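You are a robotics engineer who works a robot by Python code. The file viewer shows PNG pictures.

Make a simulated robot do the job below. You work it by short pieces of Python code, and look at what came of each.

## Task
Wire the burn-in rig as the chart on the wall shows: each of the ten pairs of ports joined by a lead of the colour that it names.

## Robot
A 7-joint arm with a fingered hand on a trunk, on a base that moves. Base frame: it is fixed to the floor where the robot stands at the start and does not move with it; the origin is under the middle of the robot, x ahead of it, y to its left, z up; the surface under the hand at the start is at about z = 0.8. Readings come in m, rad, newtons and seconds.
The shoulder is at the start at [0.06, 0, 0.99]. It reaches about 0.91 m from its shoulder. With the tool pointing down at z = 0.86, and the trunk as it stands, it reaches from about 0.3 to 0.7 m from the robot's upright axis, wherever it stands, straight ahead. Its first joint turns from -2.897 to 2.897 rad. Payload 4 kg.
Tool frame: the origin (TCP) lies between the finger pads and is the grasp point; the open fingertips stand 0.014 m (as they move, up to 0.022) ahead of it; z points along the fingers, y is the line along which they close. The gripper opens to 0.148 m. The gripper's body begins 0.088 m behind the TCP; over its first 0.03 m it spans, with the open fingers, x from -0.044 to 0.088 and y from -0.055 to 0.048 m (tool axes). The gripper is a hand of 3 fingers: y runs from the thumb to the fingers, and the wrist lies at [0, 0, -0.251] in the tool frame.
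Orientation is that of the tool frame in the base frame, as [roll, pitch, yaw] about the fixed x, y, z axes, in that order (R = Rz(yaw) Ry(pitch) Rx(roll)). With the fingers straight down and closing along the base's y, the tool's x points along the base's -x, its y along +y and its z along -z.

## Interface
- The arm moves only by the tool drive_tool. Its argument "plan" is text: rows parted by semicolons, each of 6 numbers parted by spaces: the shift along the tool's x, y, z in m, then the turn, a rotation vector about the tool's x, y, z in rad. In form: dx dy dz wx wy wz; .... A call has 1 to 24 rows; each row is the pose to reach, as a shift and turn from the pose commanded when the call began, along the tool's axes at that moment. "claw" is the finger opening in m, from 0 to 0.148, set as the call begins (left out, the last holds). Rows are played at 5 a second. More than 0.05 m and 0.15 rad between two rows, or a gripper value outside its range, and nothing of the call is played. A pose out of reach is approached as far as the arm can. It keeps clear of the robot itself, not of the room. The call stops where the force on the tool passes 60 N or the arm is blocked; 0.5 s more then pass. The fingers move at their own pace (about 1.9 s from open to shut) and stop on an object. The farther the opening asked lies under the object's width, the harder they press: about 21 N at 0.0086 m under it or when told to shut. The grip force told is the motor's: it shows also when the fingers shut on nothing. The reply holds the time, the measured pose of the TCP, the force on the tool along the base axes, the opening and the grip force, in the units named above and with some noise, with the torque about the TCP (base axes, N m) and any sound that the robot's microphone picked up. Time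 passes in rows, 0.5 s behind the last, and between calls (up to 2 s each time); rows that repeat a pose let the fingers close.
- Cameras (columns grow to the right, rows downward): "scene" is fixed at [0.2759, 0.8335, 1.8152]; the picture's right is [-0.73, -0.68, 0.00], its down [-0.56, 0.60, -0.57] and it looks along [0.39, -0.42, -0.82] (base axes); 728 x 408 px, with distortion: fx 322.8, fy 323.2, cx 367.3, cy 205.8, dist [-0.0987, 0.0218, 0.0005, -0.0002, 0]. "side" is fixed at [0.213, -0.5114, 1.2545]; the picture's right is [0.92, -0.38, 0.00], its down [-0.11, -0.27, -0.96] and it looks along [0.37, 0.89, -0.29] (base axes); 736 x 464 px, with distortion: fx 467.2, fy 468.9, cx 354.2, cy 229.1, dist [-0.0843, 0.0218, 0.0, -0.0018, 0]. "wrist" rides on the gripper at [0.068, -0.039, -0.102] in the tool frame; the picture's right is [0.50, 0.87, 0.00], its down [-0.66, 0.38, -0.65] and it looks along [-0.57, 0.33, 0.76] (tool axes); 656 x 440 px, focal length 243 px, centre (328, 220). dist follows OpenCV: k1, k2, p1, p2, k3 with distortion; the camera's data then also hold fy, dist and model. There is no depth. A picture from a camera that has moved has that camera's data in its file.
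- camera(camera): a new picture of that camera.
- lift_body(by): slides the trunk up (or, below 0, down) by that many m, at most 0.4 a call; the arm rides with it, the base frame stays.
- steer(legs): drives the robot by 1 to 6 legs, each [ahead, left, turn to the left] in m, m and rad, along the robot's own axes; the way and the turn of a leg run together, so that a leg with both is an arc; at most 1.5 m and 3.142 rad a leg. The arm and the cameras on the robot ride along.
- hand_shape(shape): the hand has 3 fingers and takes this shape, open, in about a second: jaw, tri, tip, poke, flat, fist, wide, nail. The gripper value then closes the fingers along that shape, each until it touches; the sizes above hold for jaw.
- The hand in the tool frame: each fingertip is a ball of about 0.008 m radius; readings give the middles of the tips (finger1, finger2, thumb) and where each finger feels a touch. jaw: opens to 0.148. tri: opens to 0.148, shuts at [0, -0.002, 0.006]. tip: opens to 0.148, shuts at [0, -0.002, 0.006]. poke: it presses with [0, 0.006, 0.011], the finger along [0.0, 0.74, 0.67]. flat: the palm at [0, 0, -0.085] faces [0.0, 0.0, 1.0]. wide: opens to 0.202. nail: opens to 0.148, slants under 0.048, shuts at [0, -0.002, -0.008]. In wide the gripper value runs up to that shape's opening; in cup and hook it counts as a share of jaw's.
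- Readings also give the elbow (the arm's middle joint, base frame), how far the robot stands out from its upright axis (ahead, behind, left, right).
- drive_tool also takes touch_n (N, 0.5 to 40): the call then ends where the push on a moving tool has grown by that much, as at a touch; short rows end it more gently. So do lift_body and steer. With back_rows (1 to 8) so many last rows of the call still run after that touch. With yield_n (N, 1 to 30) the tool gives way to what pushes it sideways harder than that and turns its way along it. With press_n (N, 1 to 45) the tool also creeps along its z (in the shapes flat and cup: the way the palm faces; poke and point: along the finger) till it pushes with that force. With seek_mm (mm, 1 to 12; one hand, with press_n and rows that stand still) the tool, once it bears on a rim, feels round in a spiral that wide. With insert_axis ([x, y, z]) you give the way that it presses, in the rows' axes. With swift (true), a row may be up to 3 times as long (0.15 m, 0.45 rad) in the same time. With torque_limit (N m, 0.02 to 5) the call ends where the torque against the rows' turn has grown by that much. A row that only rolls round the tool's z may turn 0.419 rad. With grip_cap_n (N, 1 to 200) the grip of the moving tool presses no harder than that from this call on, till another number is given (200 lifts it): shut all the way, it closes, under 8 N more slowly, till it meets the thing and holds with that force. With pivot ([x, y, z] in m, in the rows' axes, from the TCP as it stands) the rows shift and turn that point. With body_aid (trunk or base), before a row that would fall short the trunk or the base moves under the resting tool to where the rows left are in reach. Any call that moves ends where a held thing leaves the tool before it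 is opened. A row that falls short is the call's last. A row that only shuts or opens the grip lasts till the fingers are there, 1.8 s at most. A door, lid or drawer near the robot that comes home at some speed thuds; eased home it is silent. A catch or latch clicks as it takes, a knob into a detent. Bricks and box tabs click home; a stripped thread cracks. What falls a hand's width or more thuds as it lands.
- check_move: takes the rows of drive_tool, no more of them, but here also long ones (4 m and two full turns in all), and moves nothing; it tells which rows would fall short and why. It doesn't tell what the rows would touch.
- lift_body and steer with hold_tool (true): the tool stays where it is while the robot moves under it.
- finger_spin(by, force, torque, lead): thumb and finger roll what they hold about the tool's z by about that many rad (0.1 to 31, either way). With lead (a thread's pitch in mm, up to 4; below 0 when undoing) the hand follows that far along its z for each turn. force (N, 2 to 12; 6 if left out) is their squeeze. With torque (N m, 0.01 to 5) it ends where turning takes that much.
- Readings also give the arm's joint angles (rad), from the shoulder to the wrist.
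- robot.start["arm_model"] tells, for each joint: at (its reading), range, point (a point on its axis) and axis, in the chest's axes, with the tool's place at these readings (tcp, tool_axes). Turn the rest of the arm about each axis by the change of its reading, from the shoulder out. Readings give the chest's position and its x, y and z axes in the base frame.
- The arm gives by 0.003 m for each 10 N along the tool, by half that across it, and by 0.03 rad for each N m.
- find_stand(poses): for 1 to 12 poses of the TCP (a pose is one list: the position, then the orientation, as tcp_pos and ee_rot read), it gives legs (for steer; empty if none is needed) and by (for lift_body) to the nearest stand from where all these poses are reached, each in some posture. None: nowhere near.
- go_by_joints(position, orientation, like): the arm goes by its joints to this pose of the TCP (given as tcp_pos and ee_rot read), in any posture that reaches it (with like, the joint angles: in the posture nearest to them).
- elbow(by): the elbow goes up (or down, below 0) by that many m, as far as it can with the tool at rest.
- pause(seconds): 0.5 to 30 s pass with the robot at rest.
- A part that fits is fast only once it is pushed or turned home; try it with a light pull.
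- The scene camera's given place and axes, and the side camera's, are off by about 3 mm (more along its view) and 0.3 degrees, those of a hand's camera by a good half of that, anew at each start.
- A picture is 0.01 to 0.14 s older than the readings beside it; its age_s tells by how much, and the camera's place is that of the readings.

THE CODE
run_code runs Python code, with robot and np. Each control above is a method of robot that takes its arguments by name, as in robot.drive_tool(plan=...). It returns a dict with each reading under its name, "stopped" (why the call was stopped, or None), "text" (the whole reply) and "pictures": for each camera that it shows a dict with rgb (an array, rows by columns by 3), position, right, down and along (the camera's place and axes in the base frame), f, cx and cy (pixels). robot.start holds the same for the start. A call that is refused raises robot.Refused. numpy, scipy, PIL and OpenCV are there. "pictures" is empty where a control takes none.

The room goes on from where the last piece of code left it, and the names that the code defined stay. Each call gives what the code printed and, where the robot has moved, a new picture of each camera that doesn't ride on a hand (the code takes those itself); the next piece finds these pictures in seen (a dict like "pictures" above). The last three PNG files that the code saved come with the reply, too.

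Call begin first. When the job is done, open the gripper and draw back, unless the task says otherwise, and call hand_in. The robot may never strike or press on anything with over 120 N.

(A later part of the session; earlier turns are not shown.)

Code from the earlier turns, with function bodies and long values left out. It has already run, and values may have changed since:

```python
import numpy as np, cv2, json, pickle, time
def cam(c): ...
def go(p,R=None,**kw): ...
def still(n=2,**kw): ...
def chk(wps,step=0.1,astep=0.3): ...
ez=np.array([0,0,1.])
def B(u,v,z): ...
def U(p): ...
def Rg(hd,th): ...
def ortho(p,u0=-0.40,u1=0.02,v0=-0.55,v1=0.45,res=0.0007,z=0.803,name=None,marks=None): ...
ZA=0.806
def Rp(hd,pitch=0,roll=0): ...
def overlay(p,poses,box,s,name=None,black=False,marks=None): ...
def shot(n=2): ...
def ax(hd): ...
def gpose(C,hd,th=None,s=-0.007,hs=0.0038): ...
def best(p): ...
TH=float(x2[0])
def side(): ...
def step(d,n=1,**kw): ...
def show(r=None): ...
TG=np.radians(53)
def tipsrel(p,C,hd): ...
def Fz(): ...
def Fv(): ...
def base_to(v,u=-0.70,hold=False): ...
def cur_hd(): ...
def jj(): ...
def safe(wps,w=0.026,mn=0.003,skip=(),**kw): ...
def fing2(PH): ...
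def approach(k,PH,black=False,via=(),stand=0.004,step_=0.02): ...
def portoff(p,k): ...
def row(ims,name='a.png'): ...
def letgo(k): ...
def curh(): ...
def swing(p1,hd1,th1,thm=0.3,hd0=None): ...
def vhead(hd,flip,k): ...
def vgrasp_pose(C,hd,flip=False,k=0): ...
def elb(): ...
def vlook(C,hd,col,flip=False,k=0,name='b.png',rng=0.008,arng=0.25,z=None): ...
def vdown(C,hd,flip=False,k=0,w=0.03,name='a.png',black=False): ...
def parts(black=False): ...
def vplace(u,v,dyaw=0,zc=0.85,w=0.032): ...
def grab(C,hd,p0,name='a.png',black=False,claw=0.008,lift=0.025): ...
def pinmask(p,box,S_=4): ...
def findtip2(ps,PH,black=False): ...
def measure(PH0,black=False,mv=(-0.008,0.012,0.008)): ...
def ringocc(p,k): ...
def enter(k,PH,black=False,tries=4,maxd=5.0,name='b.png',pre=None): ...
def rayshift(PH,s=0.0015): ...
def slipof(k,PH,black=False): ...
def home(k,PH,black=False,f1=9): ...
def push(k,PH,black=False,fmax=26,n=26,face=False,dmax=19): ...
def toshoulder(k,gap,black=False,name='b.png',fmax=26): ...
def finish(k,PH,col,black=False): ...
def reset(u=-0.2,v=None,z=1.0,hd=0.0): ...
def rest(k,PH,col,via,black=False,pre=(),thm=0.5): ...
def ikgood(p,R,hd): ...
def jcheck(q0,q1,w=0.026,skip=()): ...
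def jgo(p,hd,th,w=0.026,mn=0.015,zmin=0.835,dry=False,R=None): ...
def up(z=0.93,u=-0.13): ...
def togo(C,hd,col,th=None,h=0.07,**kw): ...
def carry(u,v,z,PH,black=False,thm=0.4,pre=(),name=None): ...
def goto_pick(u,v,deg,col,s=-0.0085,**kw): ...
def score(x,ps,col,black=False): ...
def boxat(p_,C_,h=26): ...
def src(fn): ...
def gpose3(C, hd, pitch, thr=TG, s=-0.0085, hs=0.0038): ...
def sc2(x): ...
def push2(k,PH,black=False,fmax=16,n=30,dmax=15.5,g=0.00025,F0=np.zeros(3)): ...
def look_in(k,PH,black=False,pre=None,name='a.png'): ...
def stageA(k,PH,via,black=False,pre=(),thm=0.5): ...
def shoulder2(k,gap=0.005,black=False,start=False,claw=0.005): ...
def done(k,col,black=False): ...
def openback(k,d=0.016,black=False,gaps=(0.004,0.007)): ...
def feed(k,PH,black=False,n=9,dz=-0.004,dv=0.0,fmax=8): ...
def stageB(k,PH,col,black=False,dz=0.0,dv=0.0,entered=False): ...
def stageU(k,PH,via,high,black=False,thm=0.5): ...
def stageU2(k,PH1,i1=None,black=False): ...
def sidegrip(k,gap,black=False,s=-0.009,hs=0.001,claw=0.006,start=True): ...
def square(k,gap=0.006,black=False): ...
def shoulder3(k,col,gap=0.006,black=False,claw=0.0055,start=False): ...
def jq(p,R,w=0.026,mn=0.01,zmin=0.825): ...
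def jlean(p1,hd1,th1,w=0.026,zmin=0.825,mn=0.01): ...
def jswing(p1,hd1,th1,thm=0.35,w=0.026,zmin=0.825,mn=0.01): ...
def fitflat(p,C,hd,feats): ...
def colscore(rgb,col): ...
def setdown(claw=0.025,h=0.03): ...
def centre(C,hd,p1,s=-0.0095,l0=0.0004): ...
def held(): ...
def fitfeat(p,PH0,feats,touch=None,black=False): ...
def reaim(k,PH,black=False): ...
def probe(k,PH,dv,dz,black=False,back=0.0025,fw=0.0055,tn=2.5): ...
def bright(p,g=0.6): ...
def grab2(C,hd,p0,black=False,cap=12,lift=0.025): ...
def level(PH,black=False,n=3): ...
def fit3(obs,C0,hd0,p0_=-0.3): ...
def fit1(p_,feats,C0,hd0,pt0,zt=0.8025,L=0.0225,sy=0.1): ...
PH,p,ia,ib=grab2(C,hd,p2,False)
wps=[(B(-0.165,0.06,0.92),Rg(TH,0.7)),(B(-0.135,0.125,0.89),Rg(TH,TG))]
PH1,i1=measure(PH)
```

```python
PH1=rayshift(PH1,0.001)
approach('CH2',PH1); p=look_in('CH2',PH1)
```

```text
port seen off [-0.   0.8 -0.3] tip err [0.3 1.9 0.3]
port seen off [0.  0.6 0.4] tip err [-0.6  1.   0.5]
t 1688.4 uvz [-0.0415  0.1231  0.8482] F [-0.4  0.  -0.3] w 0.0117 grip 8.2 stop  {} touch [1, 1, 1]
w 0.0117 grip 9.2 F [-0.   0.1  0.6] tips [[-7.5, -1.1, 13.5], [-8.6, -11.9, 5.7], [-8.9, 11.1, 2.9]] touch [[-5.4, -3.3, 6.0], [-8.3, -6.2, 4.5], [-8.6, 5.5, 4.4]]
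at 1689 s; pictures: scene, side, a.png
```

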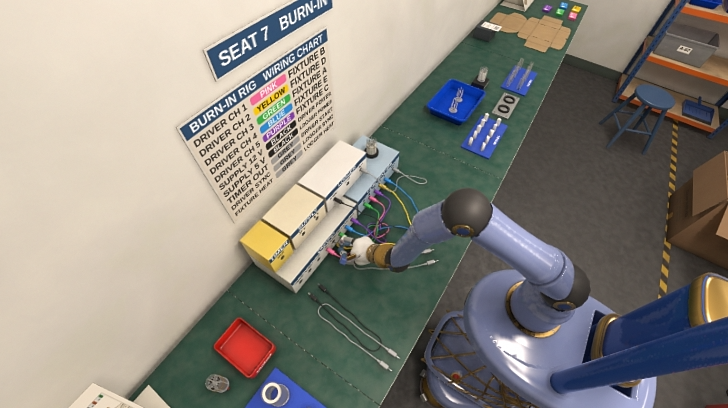

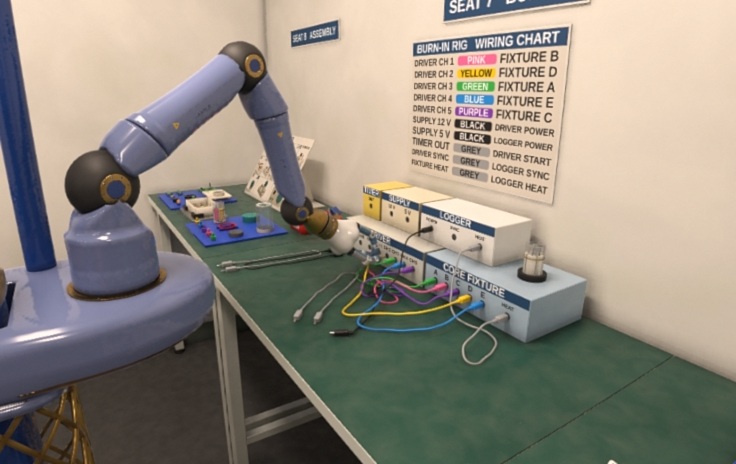

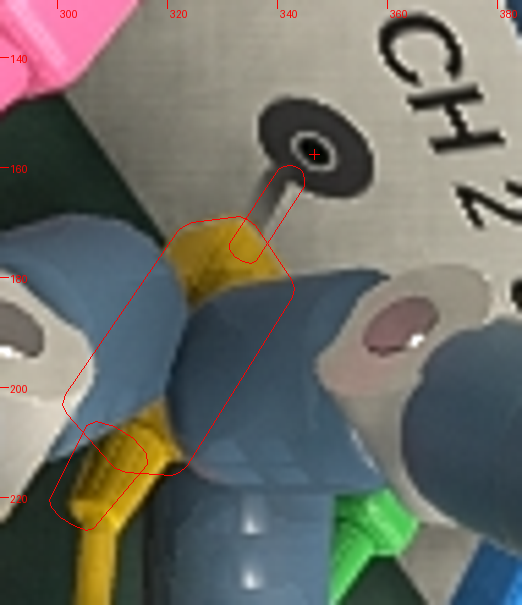

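```python
PH2=fitfeat(p,PH1,[(0.026,(340,162.5)),(-0.014,(314.5,209.5)),(-0.023,(306.5,222.5))])
p=reaim('CH2',PH2)
res=stageB('CH2',PH2,'yellow'); print(res)
if res in('force','deep'):
    p=openback('CH2',0.012,gaps=(0.005,0.007))
```

```text
d [ 0.7 -0.3  0.3] [-0.5 -6.6] res [ 0.1 -0.1 -0.8  0.2  0.5 -0.3 -0.3  0.7  0.2 -0.1 -0.5] axis yaw,pitch [-0.1 -6.8] tip [-0.0041  0.1239  0.8331]
port seen off [-0.   0.8  1.2] tip err [-3.6  0.9 -0.8]
port seen off [-0.  -0.6  0.1] tip err [-1.8 -0.9 -2.1]
port seen off [-0.  -0.2  1.1] tip err [0.6 0.1 0.7]
w 0.0117 grip 8.2 F [-0.3  0.1 -0.1] tips [[-9.6, -0.9, 12.1], [-10.6, -12.0, 3.6], [-9.9, 11.3, 1.5]] touch [[-6.3, -4.1, 4.8], [-10.3, -6.4, 3.6], [-9.5, 5.7, 2.7]]
depth 2.2 [-0.3 -0.3  0.1] miss v,z [1.8 1.6] ring 0.11
entered True ring 0.11
force 2.1:-3,-0.2,0.6 | 1.9:-4,0.0,1.3 | 5.3:-3,0.0,0.3 | 5.2:-5,0.1,1.5 | 5.6:-4,-0.4,1.4 | 6.9:-7,-0.6,1.2 | 7.8:-8,-0.3,1.0 | 9.6:-11,0.3,1.4 | 9.8:-11,-0.5,1.8 | 9.8:-12,-0.5,1.6 | 9.8:-13,-0.2,1.5 w 0.0091
w 0.0091 grip 12.0 F [-12.8  -0.2   1.5] tips [[-11.3, -0.8, 11.3], [-8.9, -12.0, 2.4], [-10.0, 10.6, 2.4]] touch [[-6.1, -3.9, 4.4], [-9.2, -6.1, 3.2], [-9.9, 6.5, 3.0]]
force
t 1705.7 uvz [-0.0399  0.1235  0.8484] F [0.7 0.  0.2] w 0.02 grip 0.0 stop  {} touch []
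at 1706 s; pictures: scene, side, c.png, b.png, a.png
```

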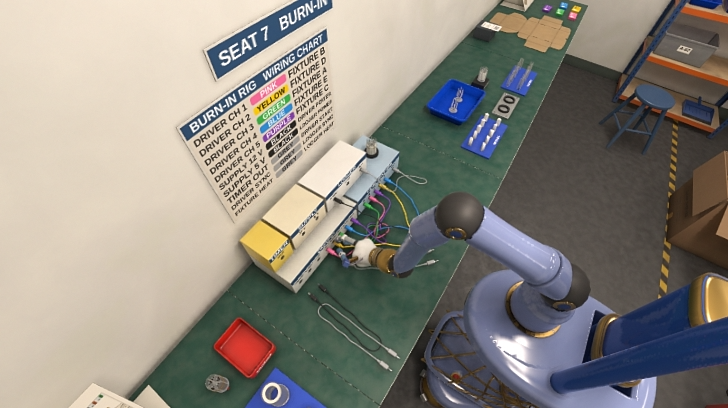

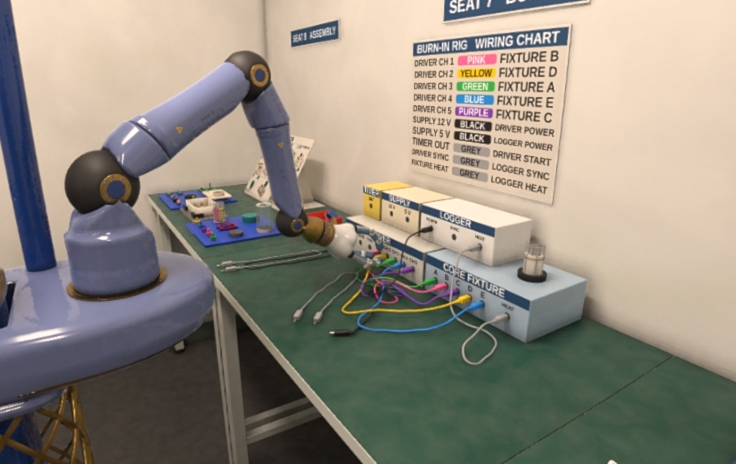

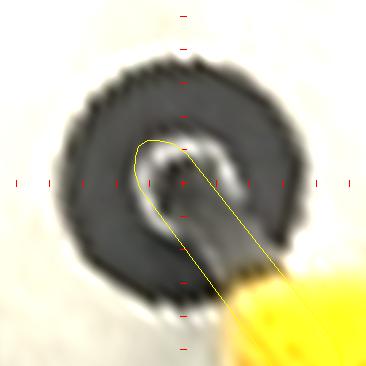

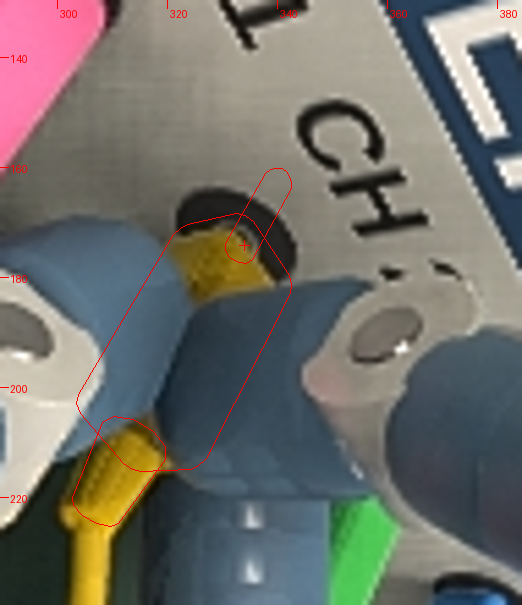

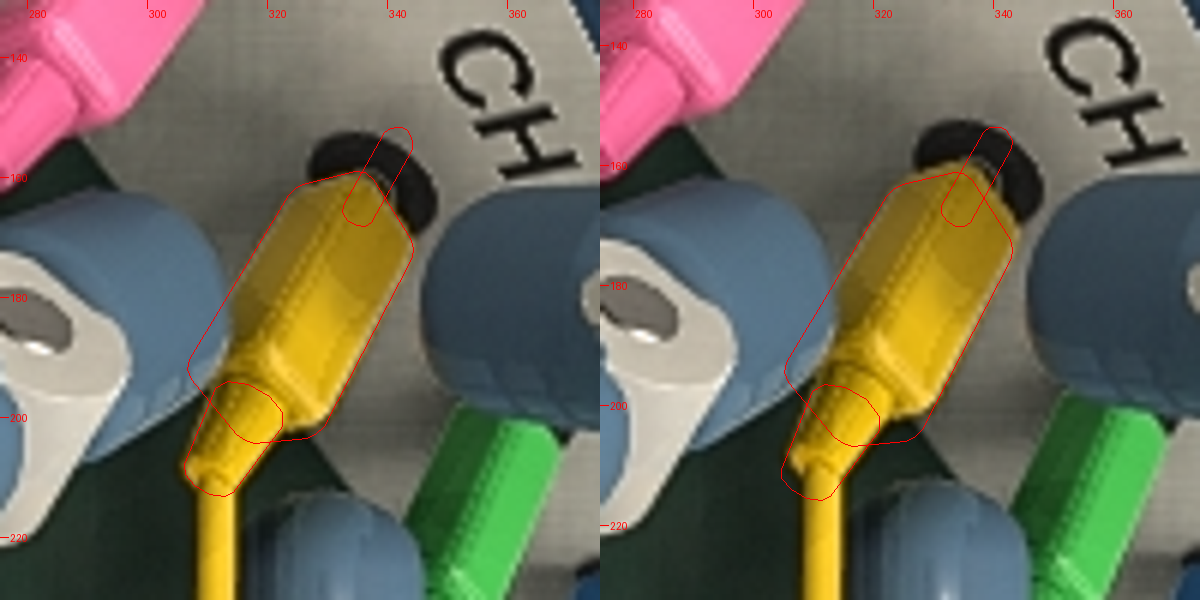

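```python
still(1,grip_cap_n=200)
square('CH2',0.0035)
print(shoulder3('CH2','yellow',gap=0.0035))
```

```text
t 1710.0 uvz [-0.0373  0.1232  0.8415] F [0.5 0.9 0.6] w 0.0207 grip 0.0 stop  {} touch []
w 0.0135 grip 4.8 F [-0.9  0.3  0.8] tips [[-10.1, -1.2, 14.1], [-20.8, -10.8, -0.3], [-19.7, 10.3, -0.8]] touch [[-5.5, -4.8, 6.1], [-19.3, -4.5, -0.1], [-17.2, 5.3, -0.3]]
snap 9.8:-2,0.8,1.2 | 10.1:-4,-0.2,2.8 | 11.1:-6,0.5,1.3 | 11.4:-7,-1.0,1.6 | 10.5:-6,0.7,0.4 | 11.0:-10,0.5,0.7 | 11.3:-12,0.2,1.6 | 11.6:-12,0.1,1.8 | 13.1:-10,-1.1,-0.2 | 14.5:-10,-0.2,0.6 [snap] w 0.0136
w 0.0136 grip 4.8 F [-9.9 -0.2  0.6] tips [[-11.7, -1.6, 11.6], [-21.8, -10.9, -2.0], [-19.7, 10.3, -0.8]] touch [[-8.2, 2.6, 4.3], [-17.3, -5.9, -1.7], [-15.9, 6.1, -1.1]]
t 1721.0 uvz [-0.0401  0.1243  0.845 ] F [ 1.4  0.9 -0.1] w 0.0231 grip 0.0 stop  {} touch []
t 1722.3 uvz [-0.0494  0.1238  0.8687] F [ 0.5 -0.5 -1.1] w 0.0225 grip 0.0 stop  {} touch []
snap
at 1724 s; pictures: scene, side, b.png, a.png
```

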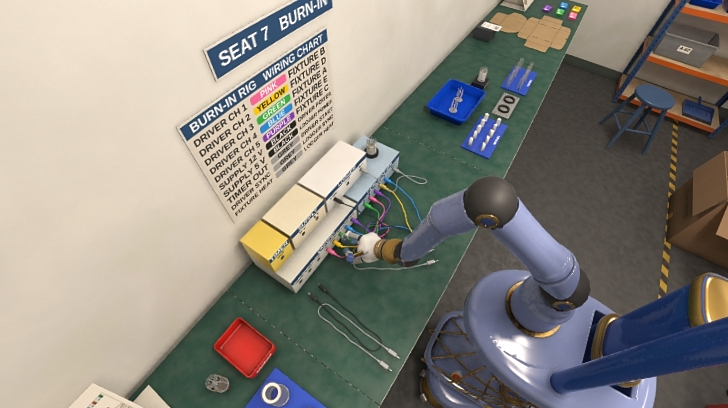

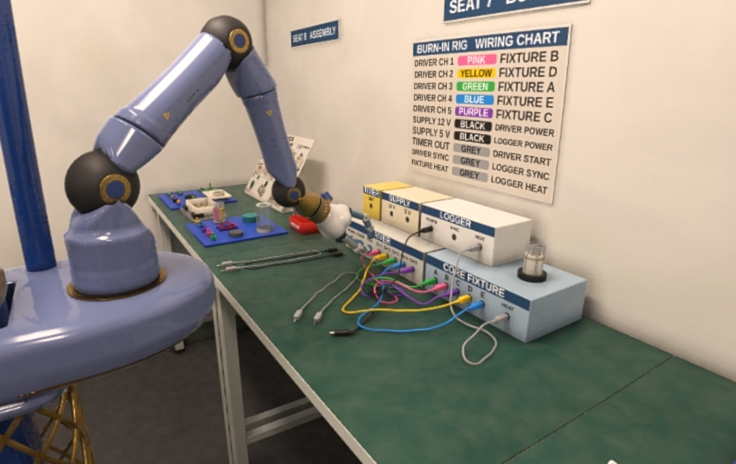

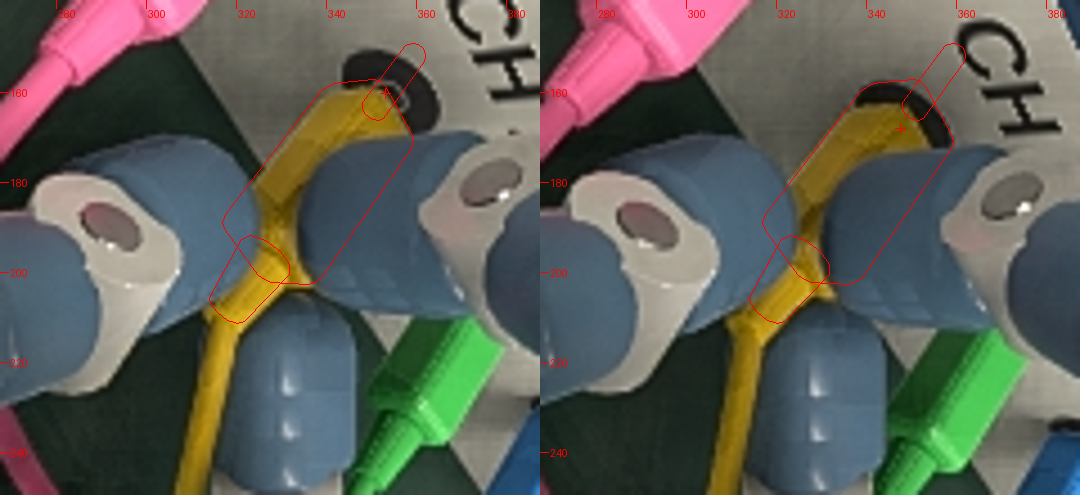

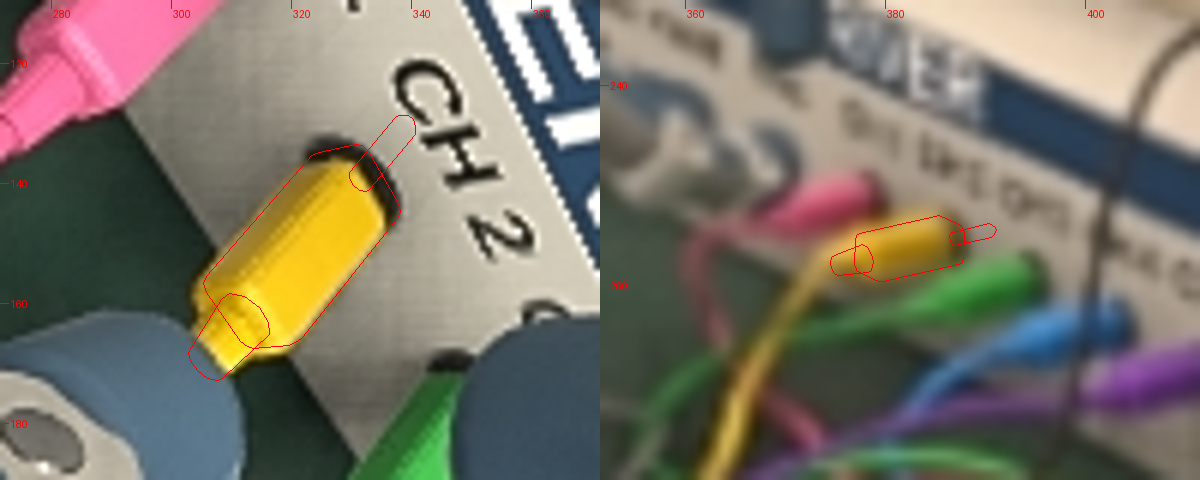

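```python
up()
jswing(B(-0.2,-0.1,0.97),TH,0.3)
p=shot(); ortho(bright(p,0.8),-0.34,-0.04,-0.22,0.1,0.0003,0.806,'b.png')
ortho(cam('scene'),name='a.png',v0=-0.5,v1=0.42)
```

```text
at 1727 s; pictures: scene, side, b.png, a.png
```

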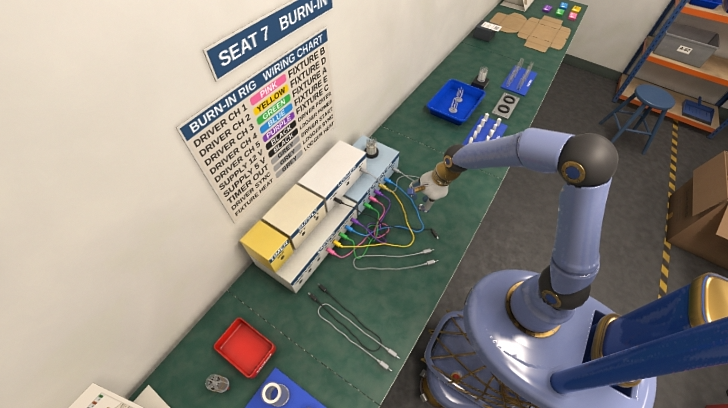

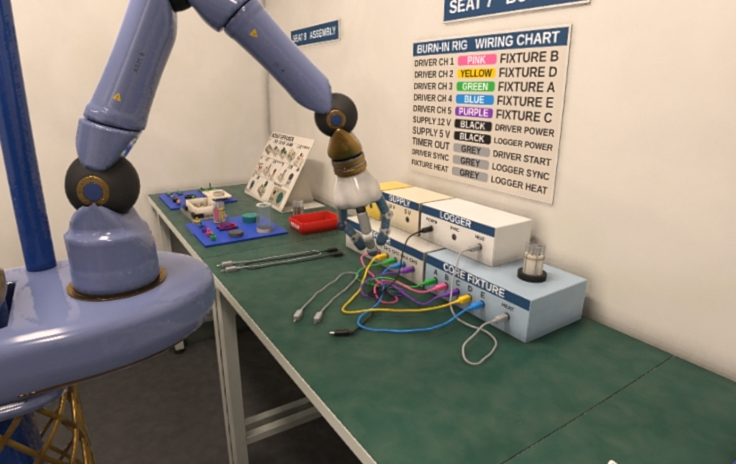

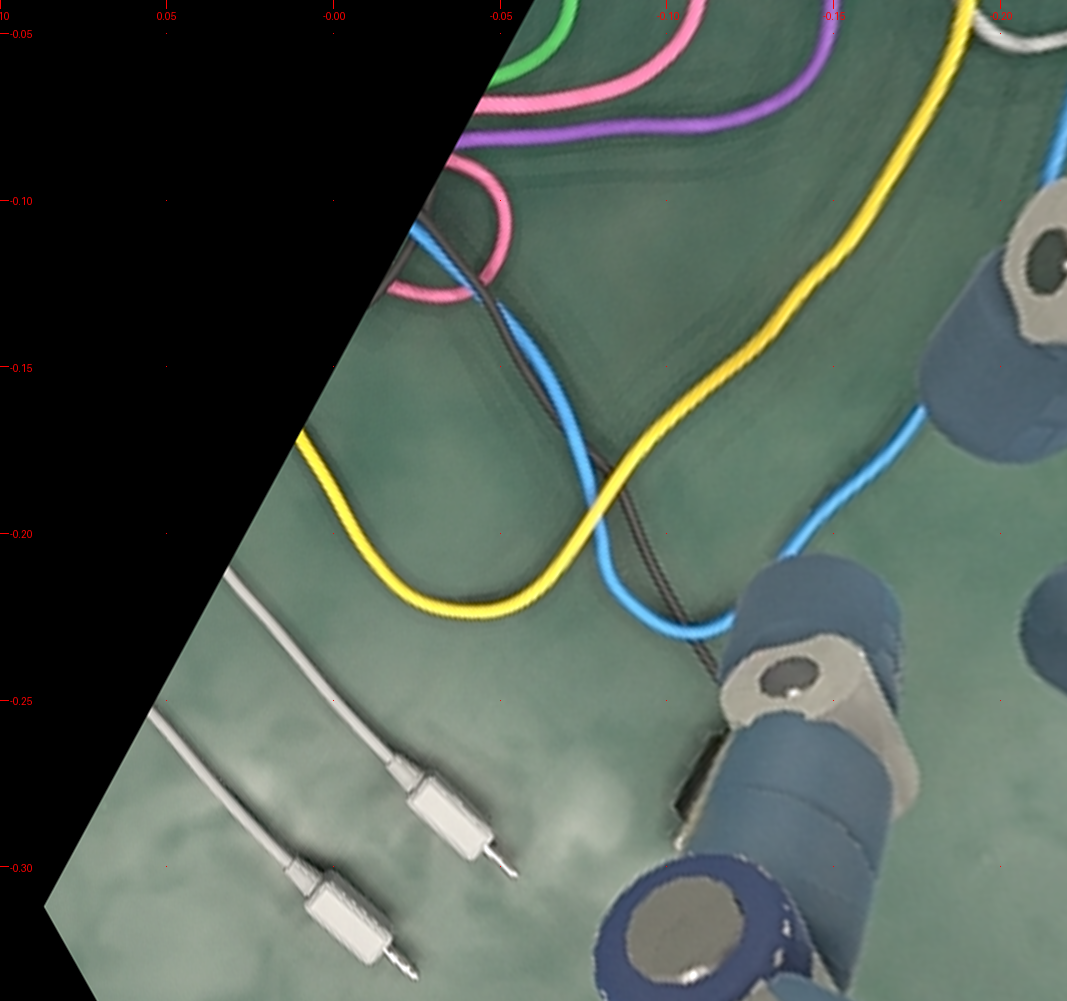

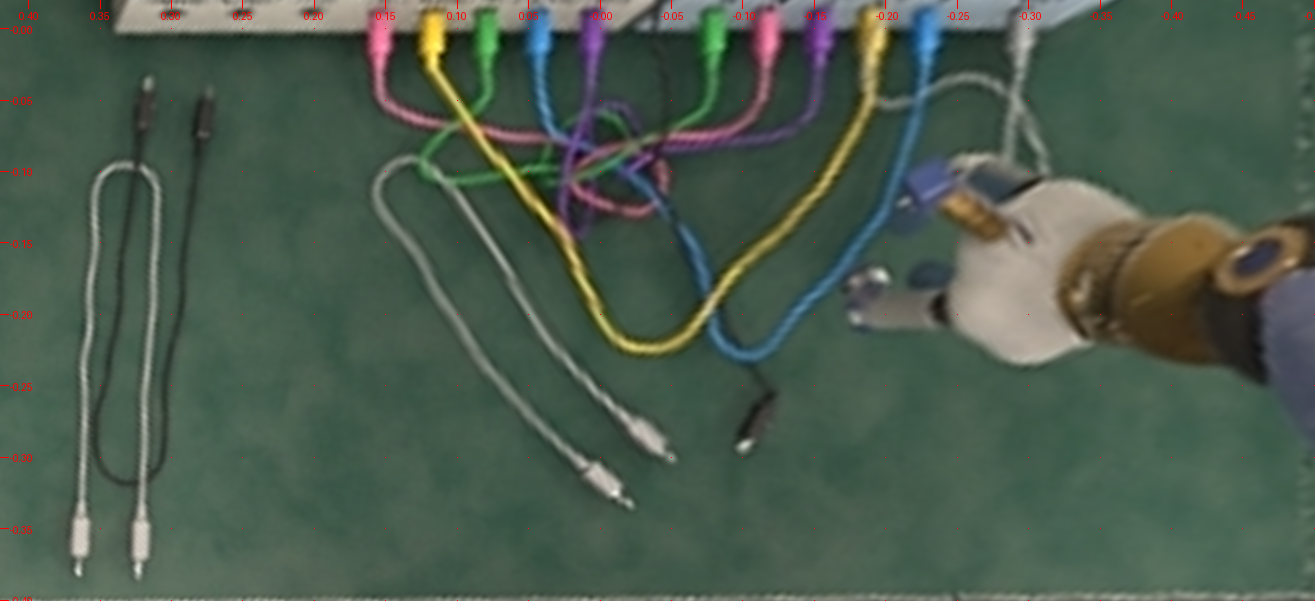

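```python
base_to(-0.07)
C,hd,p=togo(B(-0.2744,-0.1158,ZA),TH+np.radians(151),'black',name='b.png',rng=0.004,arng=0.12)
jj()
row([overlay(bright(p),[(C,Rp(hd))],boxat(p,C,45),7,None,True)])
```

```text
base (array([-0.7003, -0.0763]), 0.169) None
fit [-0.275 -0.114  0.806] 146.1 q 0.4
q [0.265, 1.244, 0.047, 1.052, 0.19, 1.742, -1.861] elbow [-0.32 -0.15  1.18]
at 1735 s; pictures: scene, side, b.png, a.png
```

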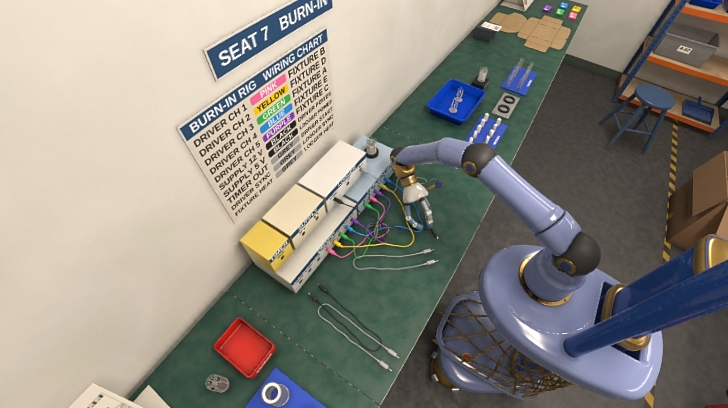

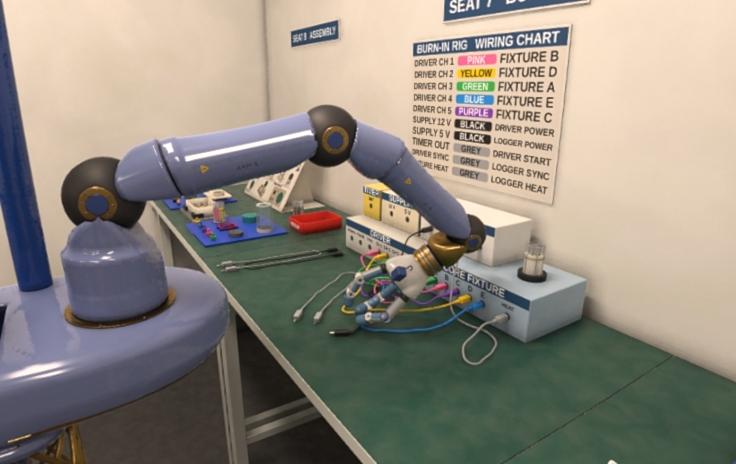

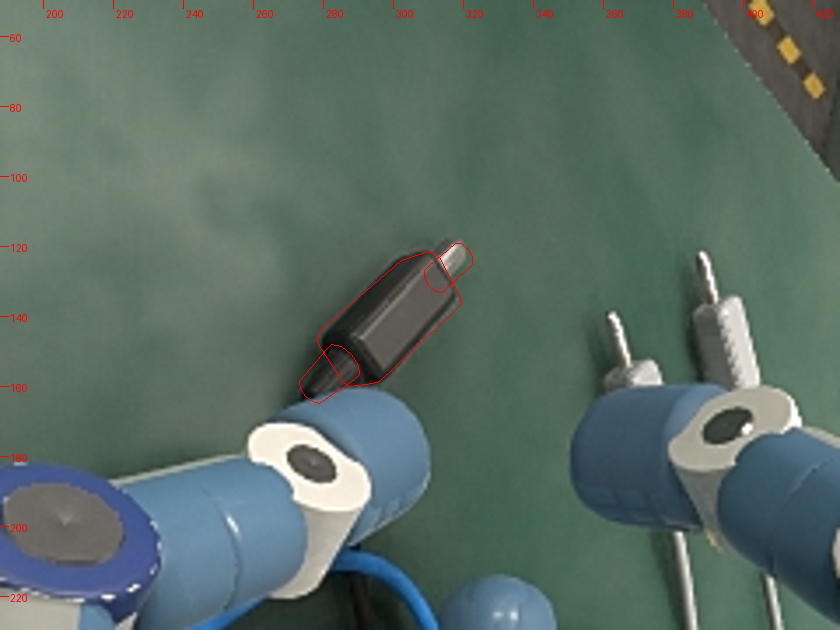

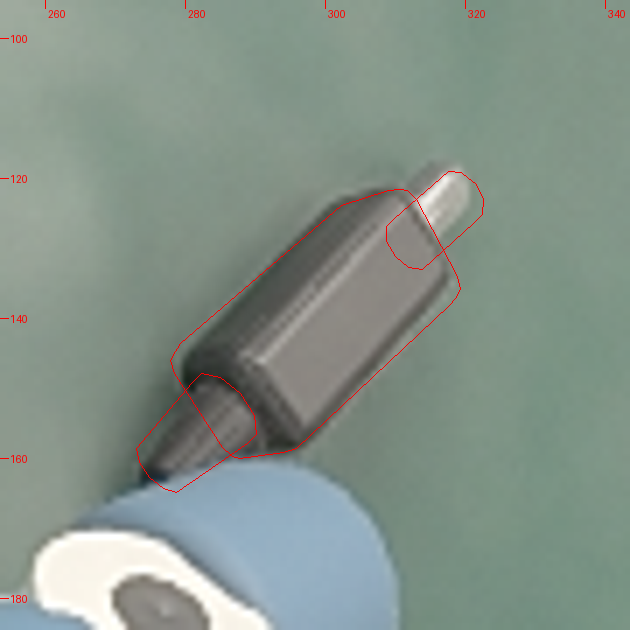

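```python
C[2]=0.8055
C,hd=fitflat(p,C,hd,[(0.0225,(317.7,121.5)),(-0.0135,(286,151.8)),(-0.023,(276.5,161.5))]); print(U(C),np.degrees(hd-TH))
def descend(C,hd,black=True,s=-0.0095):
    G,R=gpose(C,hd,None,s=s)
    safe([(G+0.022*ez,R)],claw=0.026); go(G+0.007*ez,R,step=0.004,quiet=True)
    p=shot(); e=G-best(p); e[2]=0
    if np.linalg.norm(e)>0.0006: step(e,1)
    for i in range(9):
        step(-0.0015*ez,1)
        if Fz()>2.2: break
    p=shot(); p['tp']=best(p); show(); print(tipsrel(p,C,hd).tolist())
    overlay(bright(p),[(C,Rp(hd))],(258,140,378,250),6,'a.png',black); return p
p1=descend(C,hd)
```

```text
res [ 0.3 -0.2 -0.1  0.3 -0.1 -0.1]
[-0.2756 -0.1142  0.8055] 147.89726166111373
t 1741.5 uvz [-0.2671 -0.1201  0.8208] F [-0.5  0.1  4.1] w 0.0269 grip 0.1 stop  {} touch [0, 0, 1]
[[6.7, 0.2, 28.6], [-11.5, -17.3, 3.2], [-12.6, 18.7, 4.0]]
at 1742 s; pictures: scene, side, a.png
```

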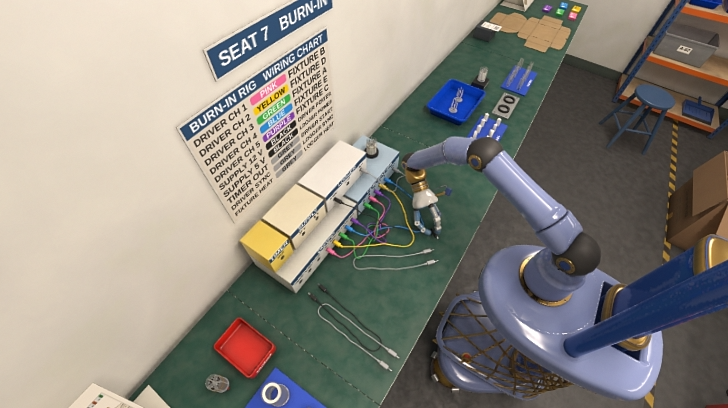

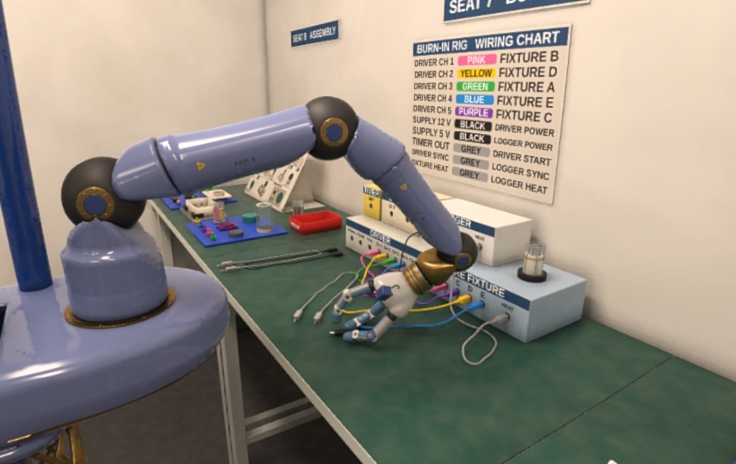

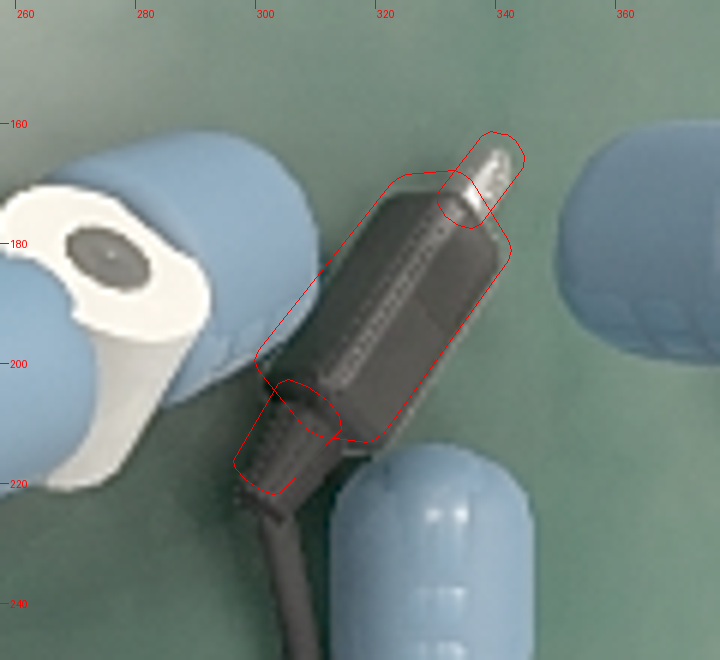

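```python
C,hd=fitflat(p1,C,hd,[(0.0225,(339.7,167)),(-0.0135,(308.8,209)),(-0.023,(300.5,222.3))]); print(tipsrel(p1,C,hd).tolist())
PH,p,ia,ib=grab2(C,hd,p1,True)
row([ia,ib],'b.png')
assert held()
jj()
for (u_,v_,h_) in ((-0.275,-0.05,150),(-0.265,0.02,140),(-0.23,0.085,125)):
    jq(B(u_,v_,0.852),Rg(TH+np.radians(h_),TG),w=0.014,zmin=0.815); print(Fv(),held())
    if not held(): break
fing2(PH); jj()
ortho(cam('scene'),name='a.png',v0=-0.5,v1=0.42)
```

```text
res [ 0.1 -0.2  0.4  0.4 -0.4 -0.2]
[[8.0, 0.6, 28.6], [-10.6, -16.4, 3.2], [-10.8, 19.6, 4.0]]
w 0.0089 grip 12.1 F [ 0.7 -0.9  2.9] tips [[-6.2, 0.2, 14.4], [-6.8, -11.0, 6.3], [-9.5, 11.5, 4.0]] touch [[-2.2, -2.5, 7.1], [-8.0, -4.6, 6.4], [-7.8, 5.9, 3.9]]
pinch at [-7.7  0.3  4.9]
w 0.0085 grip 8.3 F [-0.1 -0.2 -0.2] tips [[-7.3, 0.1, 14.1], [-6.8, -11.3, 6.3], [-8.2, 10.4, 3.9]] touch [[-3.7, -2.9, 7.6], [-7.8, -5.7, 5.5], [-7.4, 5.9, 3.8]]
q [0.316, 1.157, 0.049, 1.26, 0.192, 1.621, -1.878] elbow [-0.33 -0.17  1.21]
[ 0.9 -1.  -0.5] True
[-0.7 -0.7  0.7] True
[ 0.4  0.  -0.8] True
w 0.0077 grip 11.8 F [ 0.4  0.  -0.8] tips [[-7.5, 1.6, 12.8], [-6.8, -11.3, 6.3], [-8.2, 10.4, 3.9]] touch [[-3.9, -3.7, 6.6], [-7.3, -5.3, 6.2], [-8.5, 6.1, 3.8]]
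q [0.061, 1.04, 0.054, 1.492, 0.688, 1.321, -1.573] elbow [-0.33 -0.08  1.25]
at 1755 s; pictures: scene, side, b.png, a.png
```

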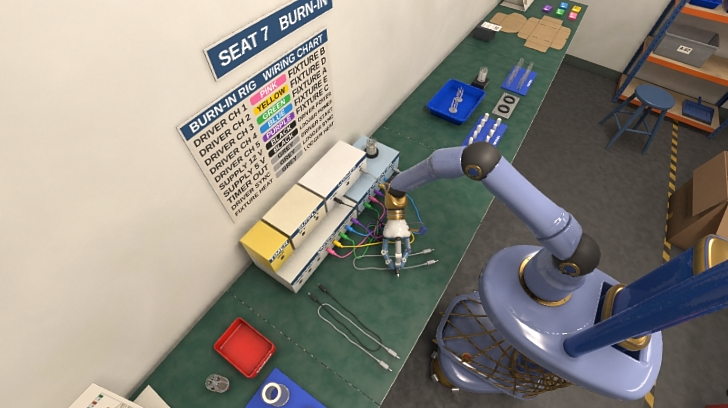

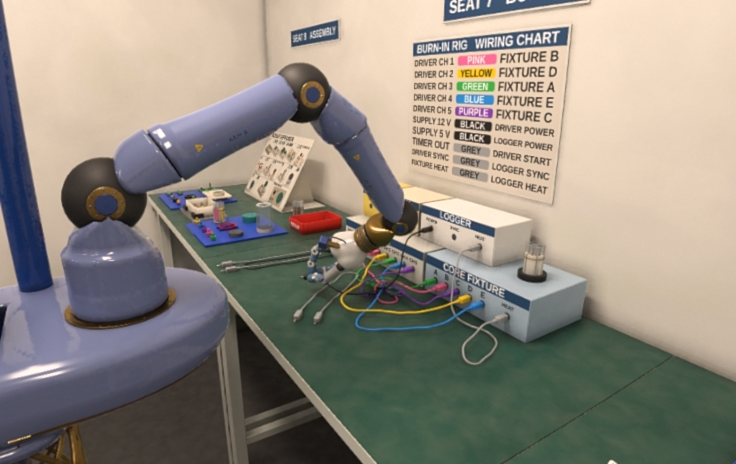

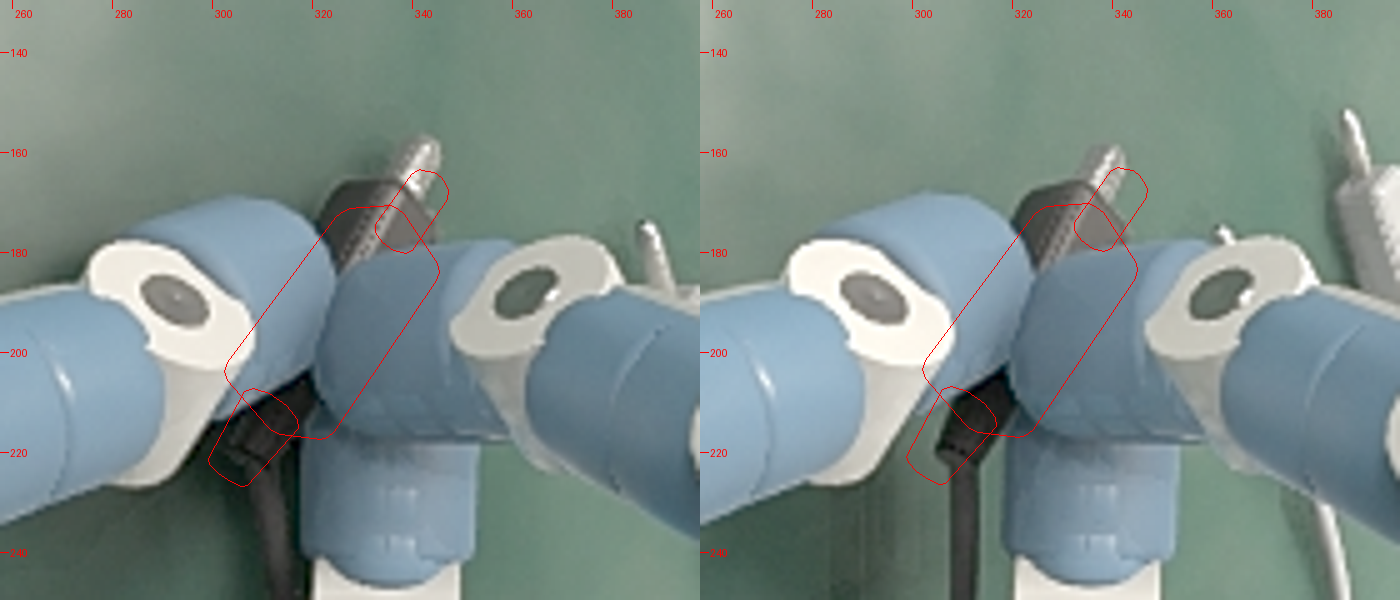

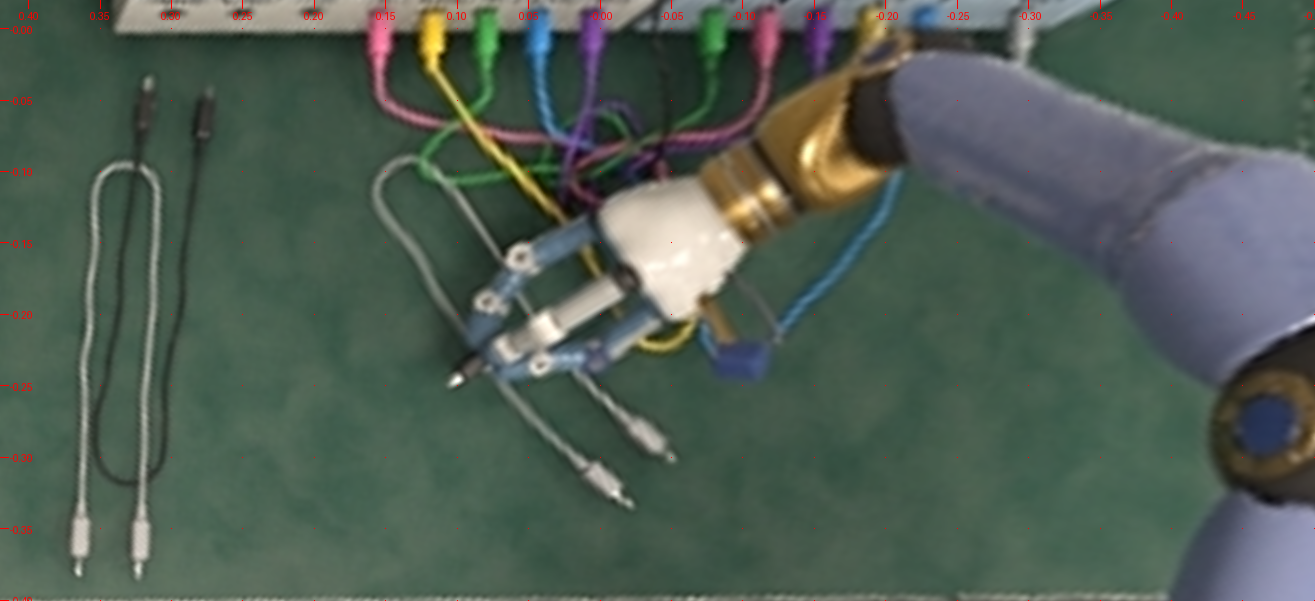

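```python
hd=TH+np.radians(122); R=Rg(hd,TG)
jq(B(-0.212,0.125,0.848),R,w=0.014,zmin=0.815); print(Fv(),held())
go(B(-0.203,0.15,0.842),R,step=0.005,quiet=True); print(Fv(),held())
setdown(claw=0.025)
p1=shot(); p1['tp']=best(p1)
C=p1['tp']+p1['tR']@PH[0]; C[2]=0.8055
overlay(bright(p1),[(C,Rp(hd))],(248,130,388,260),5.5,'a.png',True); print(tipsrel(p1,C,hd).tolist())
```

```text
[0.1 0.3 0.3] True
[-0.1  0.1 -0.1] True
t 1766.8 uvz [-0.2033  0.1496  0.8197] F [1.1 1.9 6.1] w 0.0251 grip 0.1 stop  {} touch [0, 0, 1]
[[7.2, 0.2, 25.6], [-11.4, -16.4, 3.3], [-10.4, 14.9, 3.4]]
at 1768 s; pictures: scene, side, a.png
```

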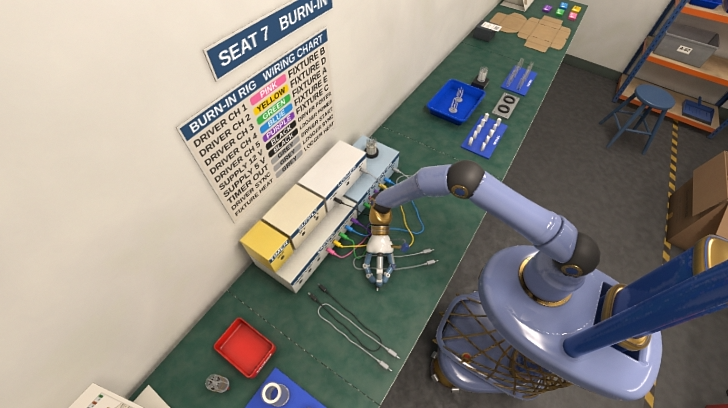

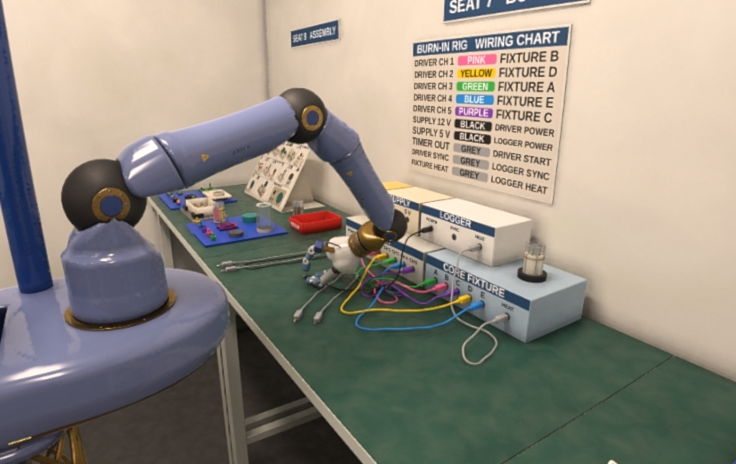

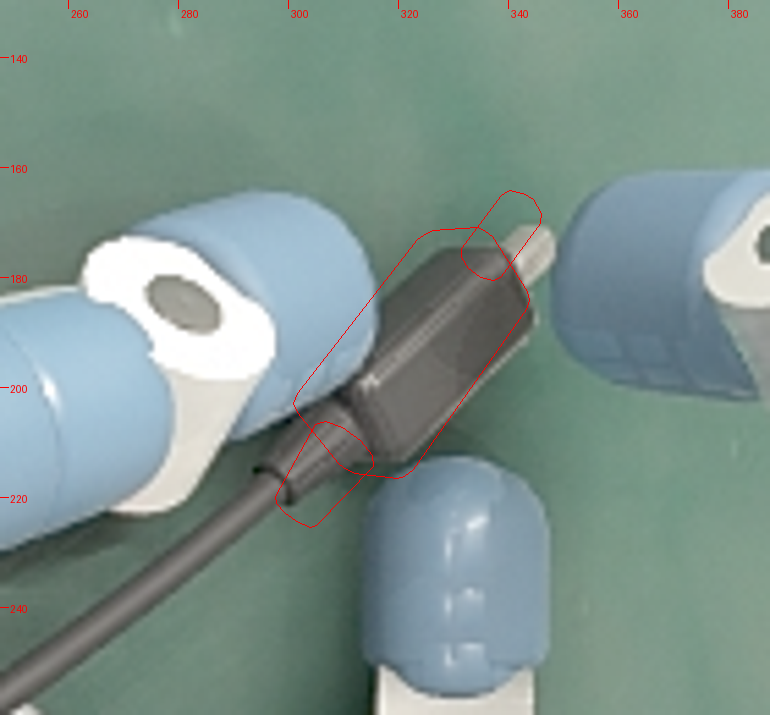

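```python
pA=p1
step(0.012*ez,3); a_,l_=ax(hd); step(0.02*ez-0.03*l_-0.015*a_,4); pB=shot()
sd=side()
row([overlay(bright(pB),[(C,Rp(hd))],boxat(pB,C,45),7,None,True),overlay(bright(sd),[(C,Rp(hd))],boxat(sd,C,25),12.6,None,True)])
```

```text
at 1771 s; pictures: scene, side, a.png
```

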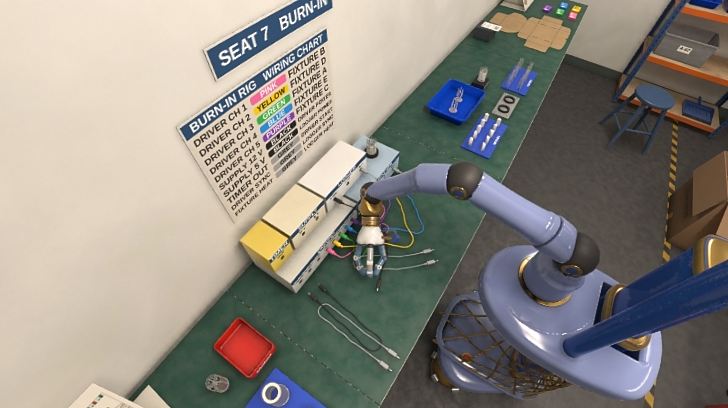

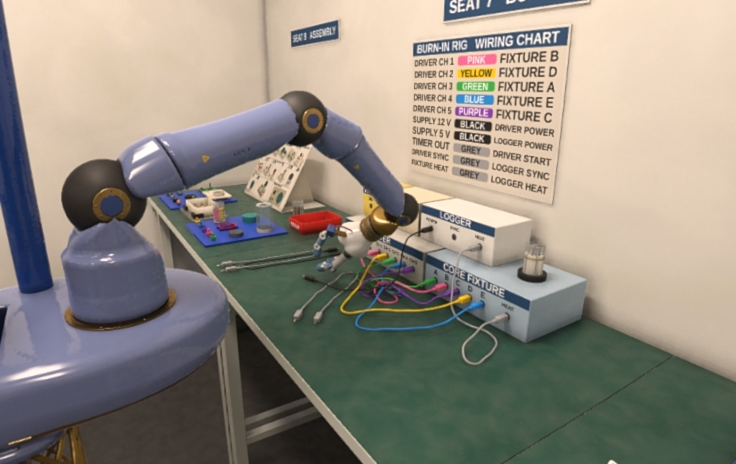

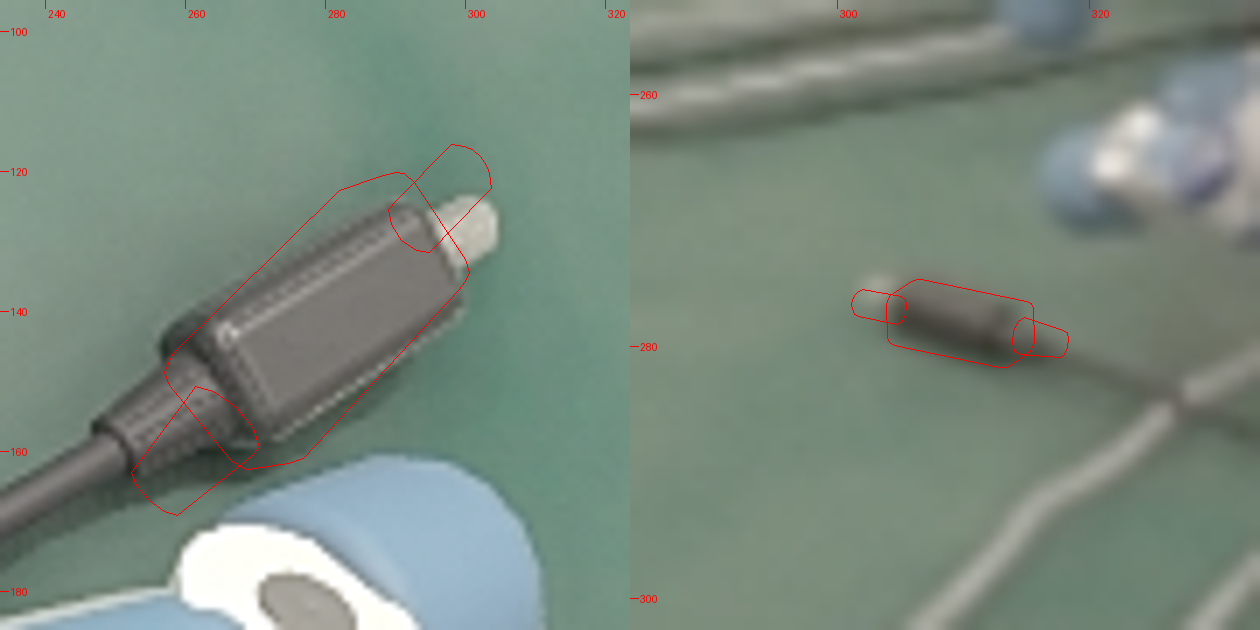

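```python
C,hd=fitflat(pB,C,hd,[(0.0225,(301.3,127.3)),(-0.0135,(263,151.5)),(-0.023,(249.5,159.3))]); print(U(C),np.degrees(hd-TH))
still(1,claw=0.026)
p1=descend(C,hd); jj()
```

```text
res [ 1.  -0.4 -0.9  0.3  0.2  0.1]
[-0.2068  0.1562  0.8055] 110.46803561096783
t 1776.4 uvz [-0.2035  0.1487  0.8208] F [-1.1 -0.7  3.2] w 0.0256 grip 0.1 stop  {} touch [0, 0, 1]
[[8.0, 0.6, 28.0], [-9.8, -18.4, 3.5], [-10.2, 18.1, 3.1]]
q [-0.019, 1.08, 0.045, 1.536, 0.951, 1.136, -1.524] elbow [-0.33 -0.06  1.23]
at 1776 s; pictures: scene, side, a.png
```

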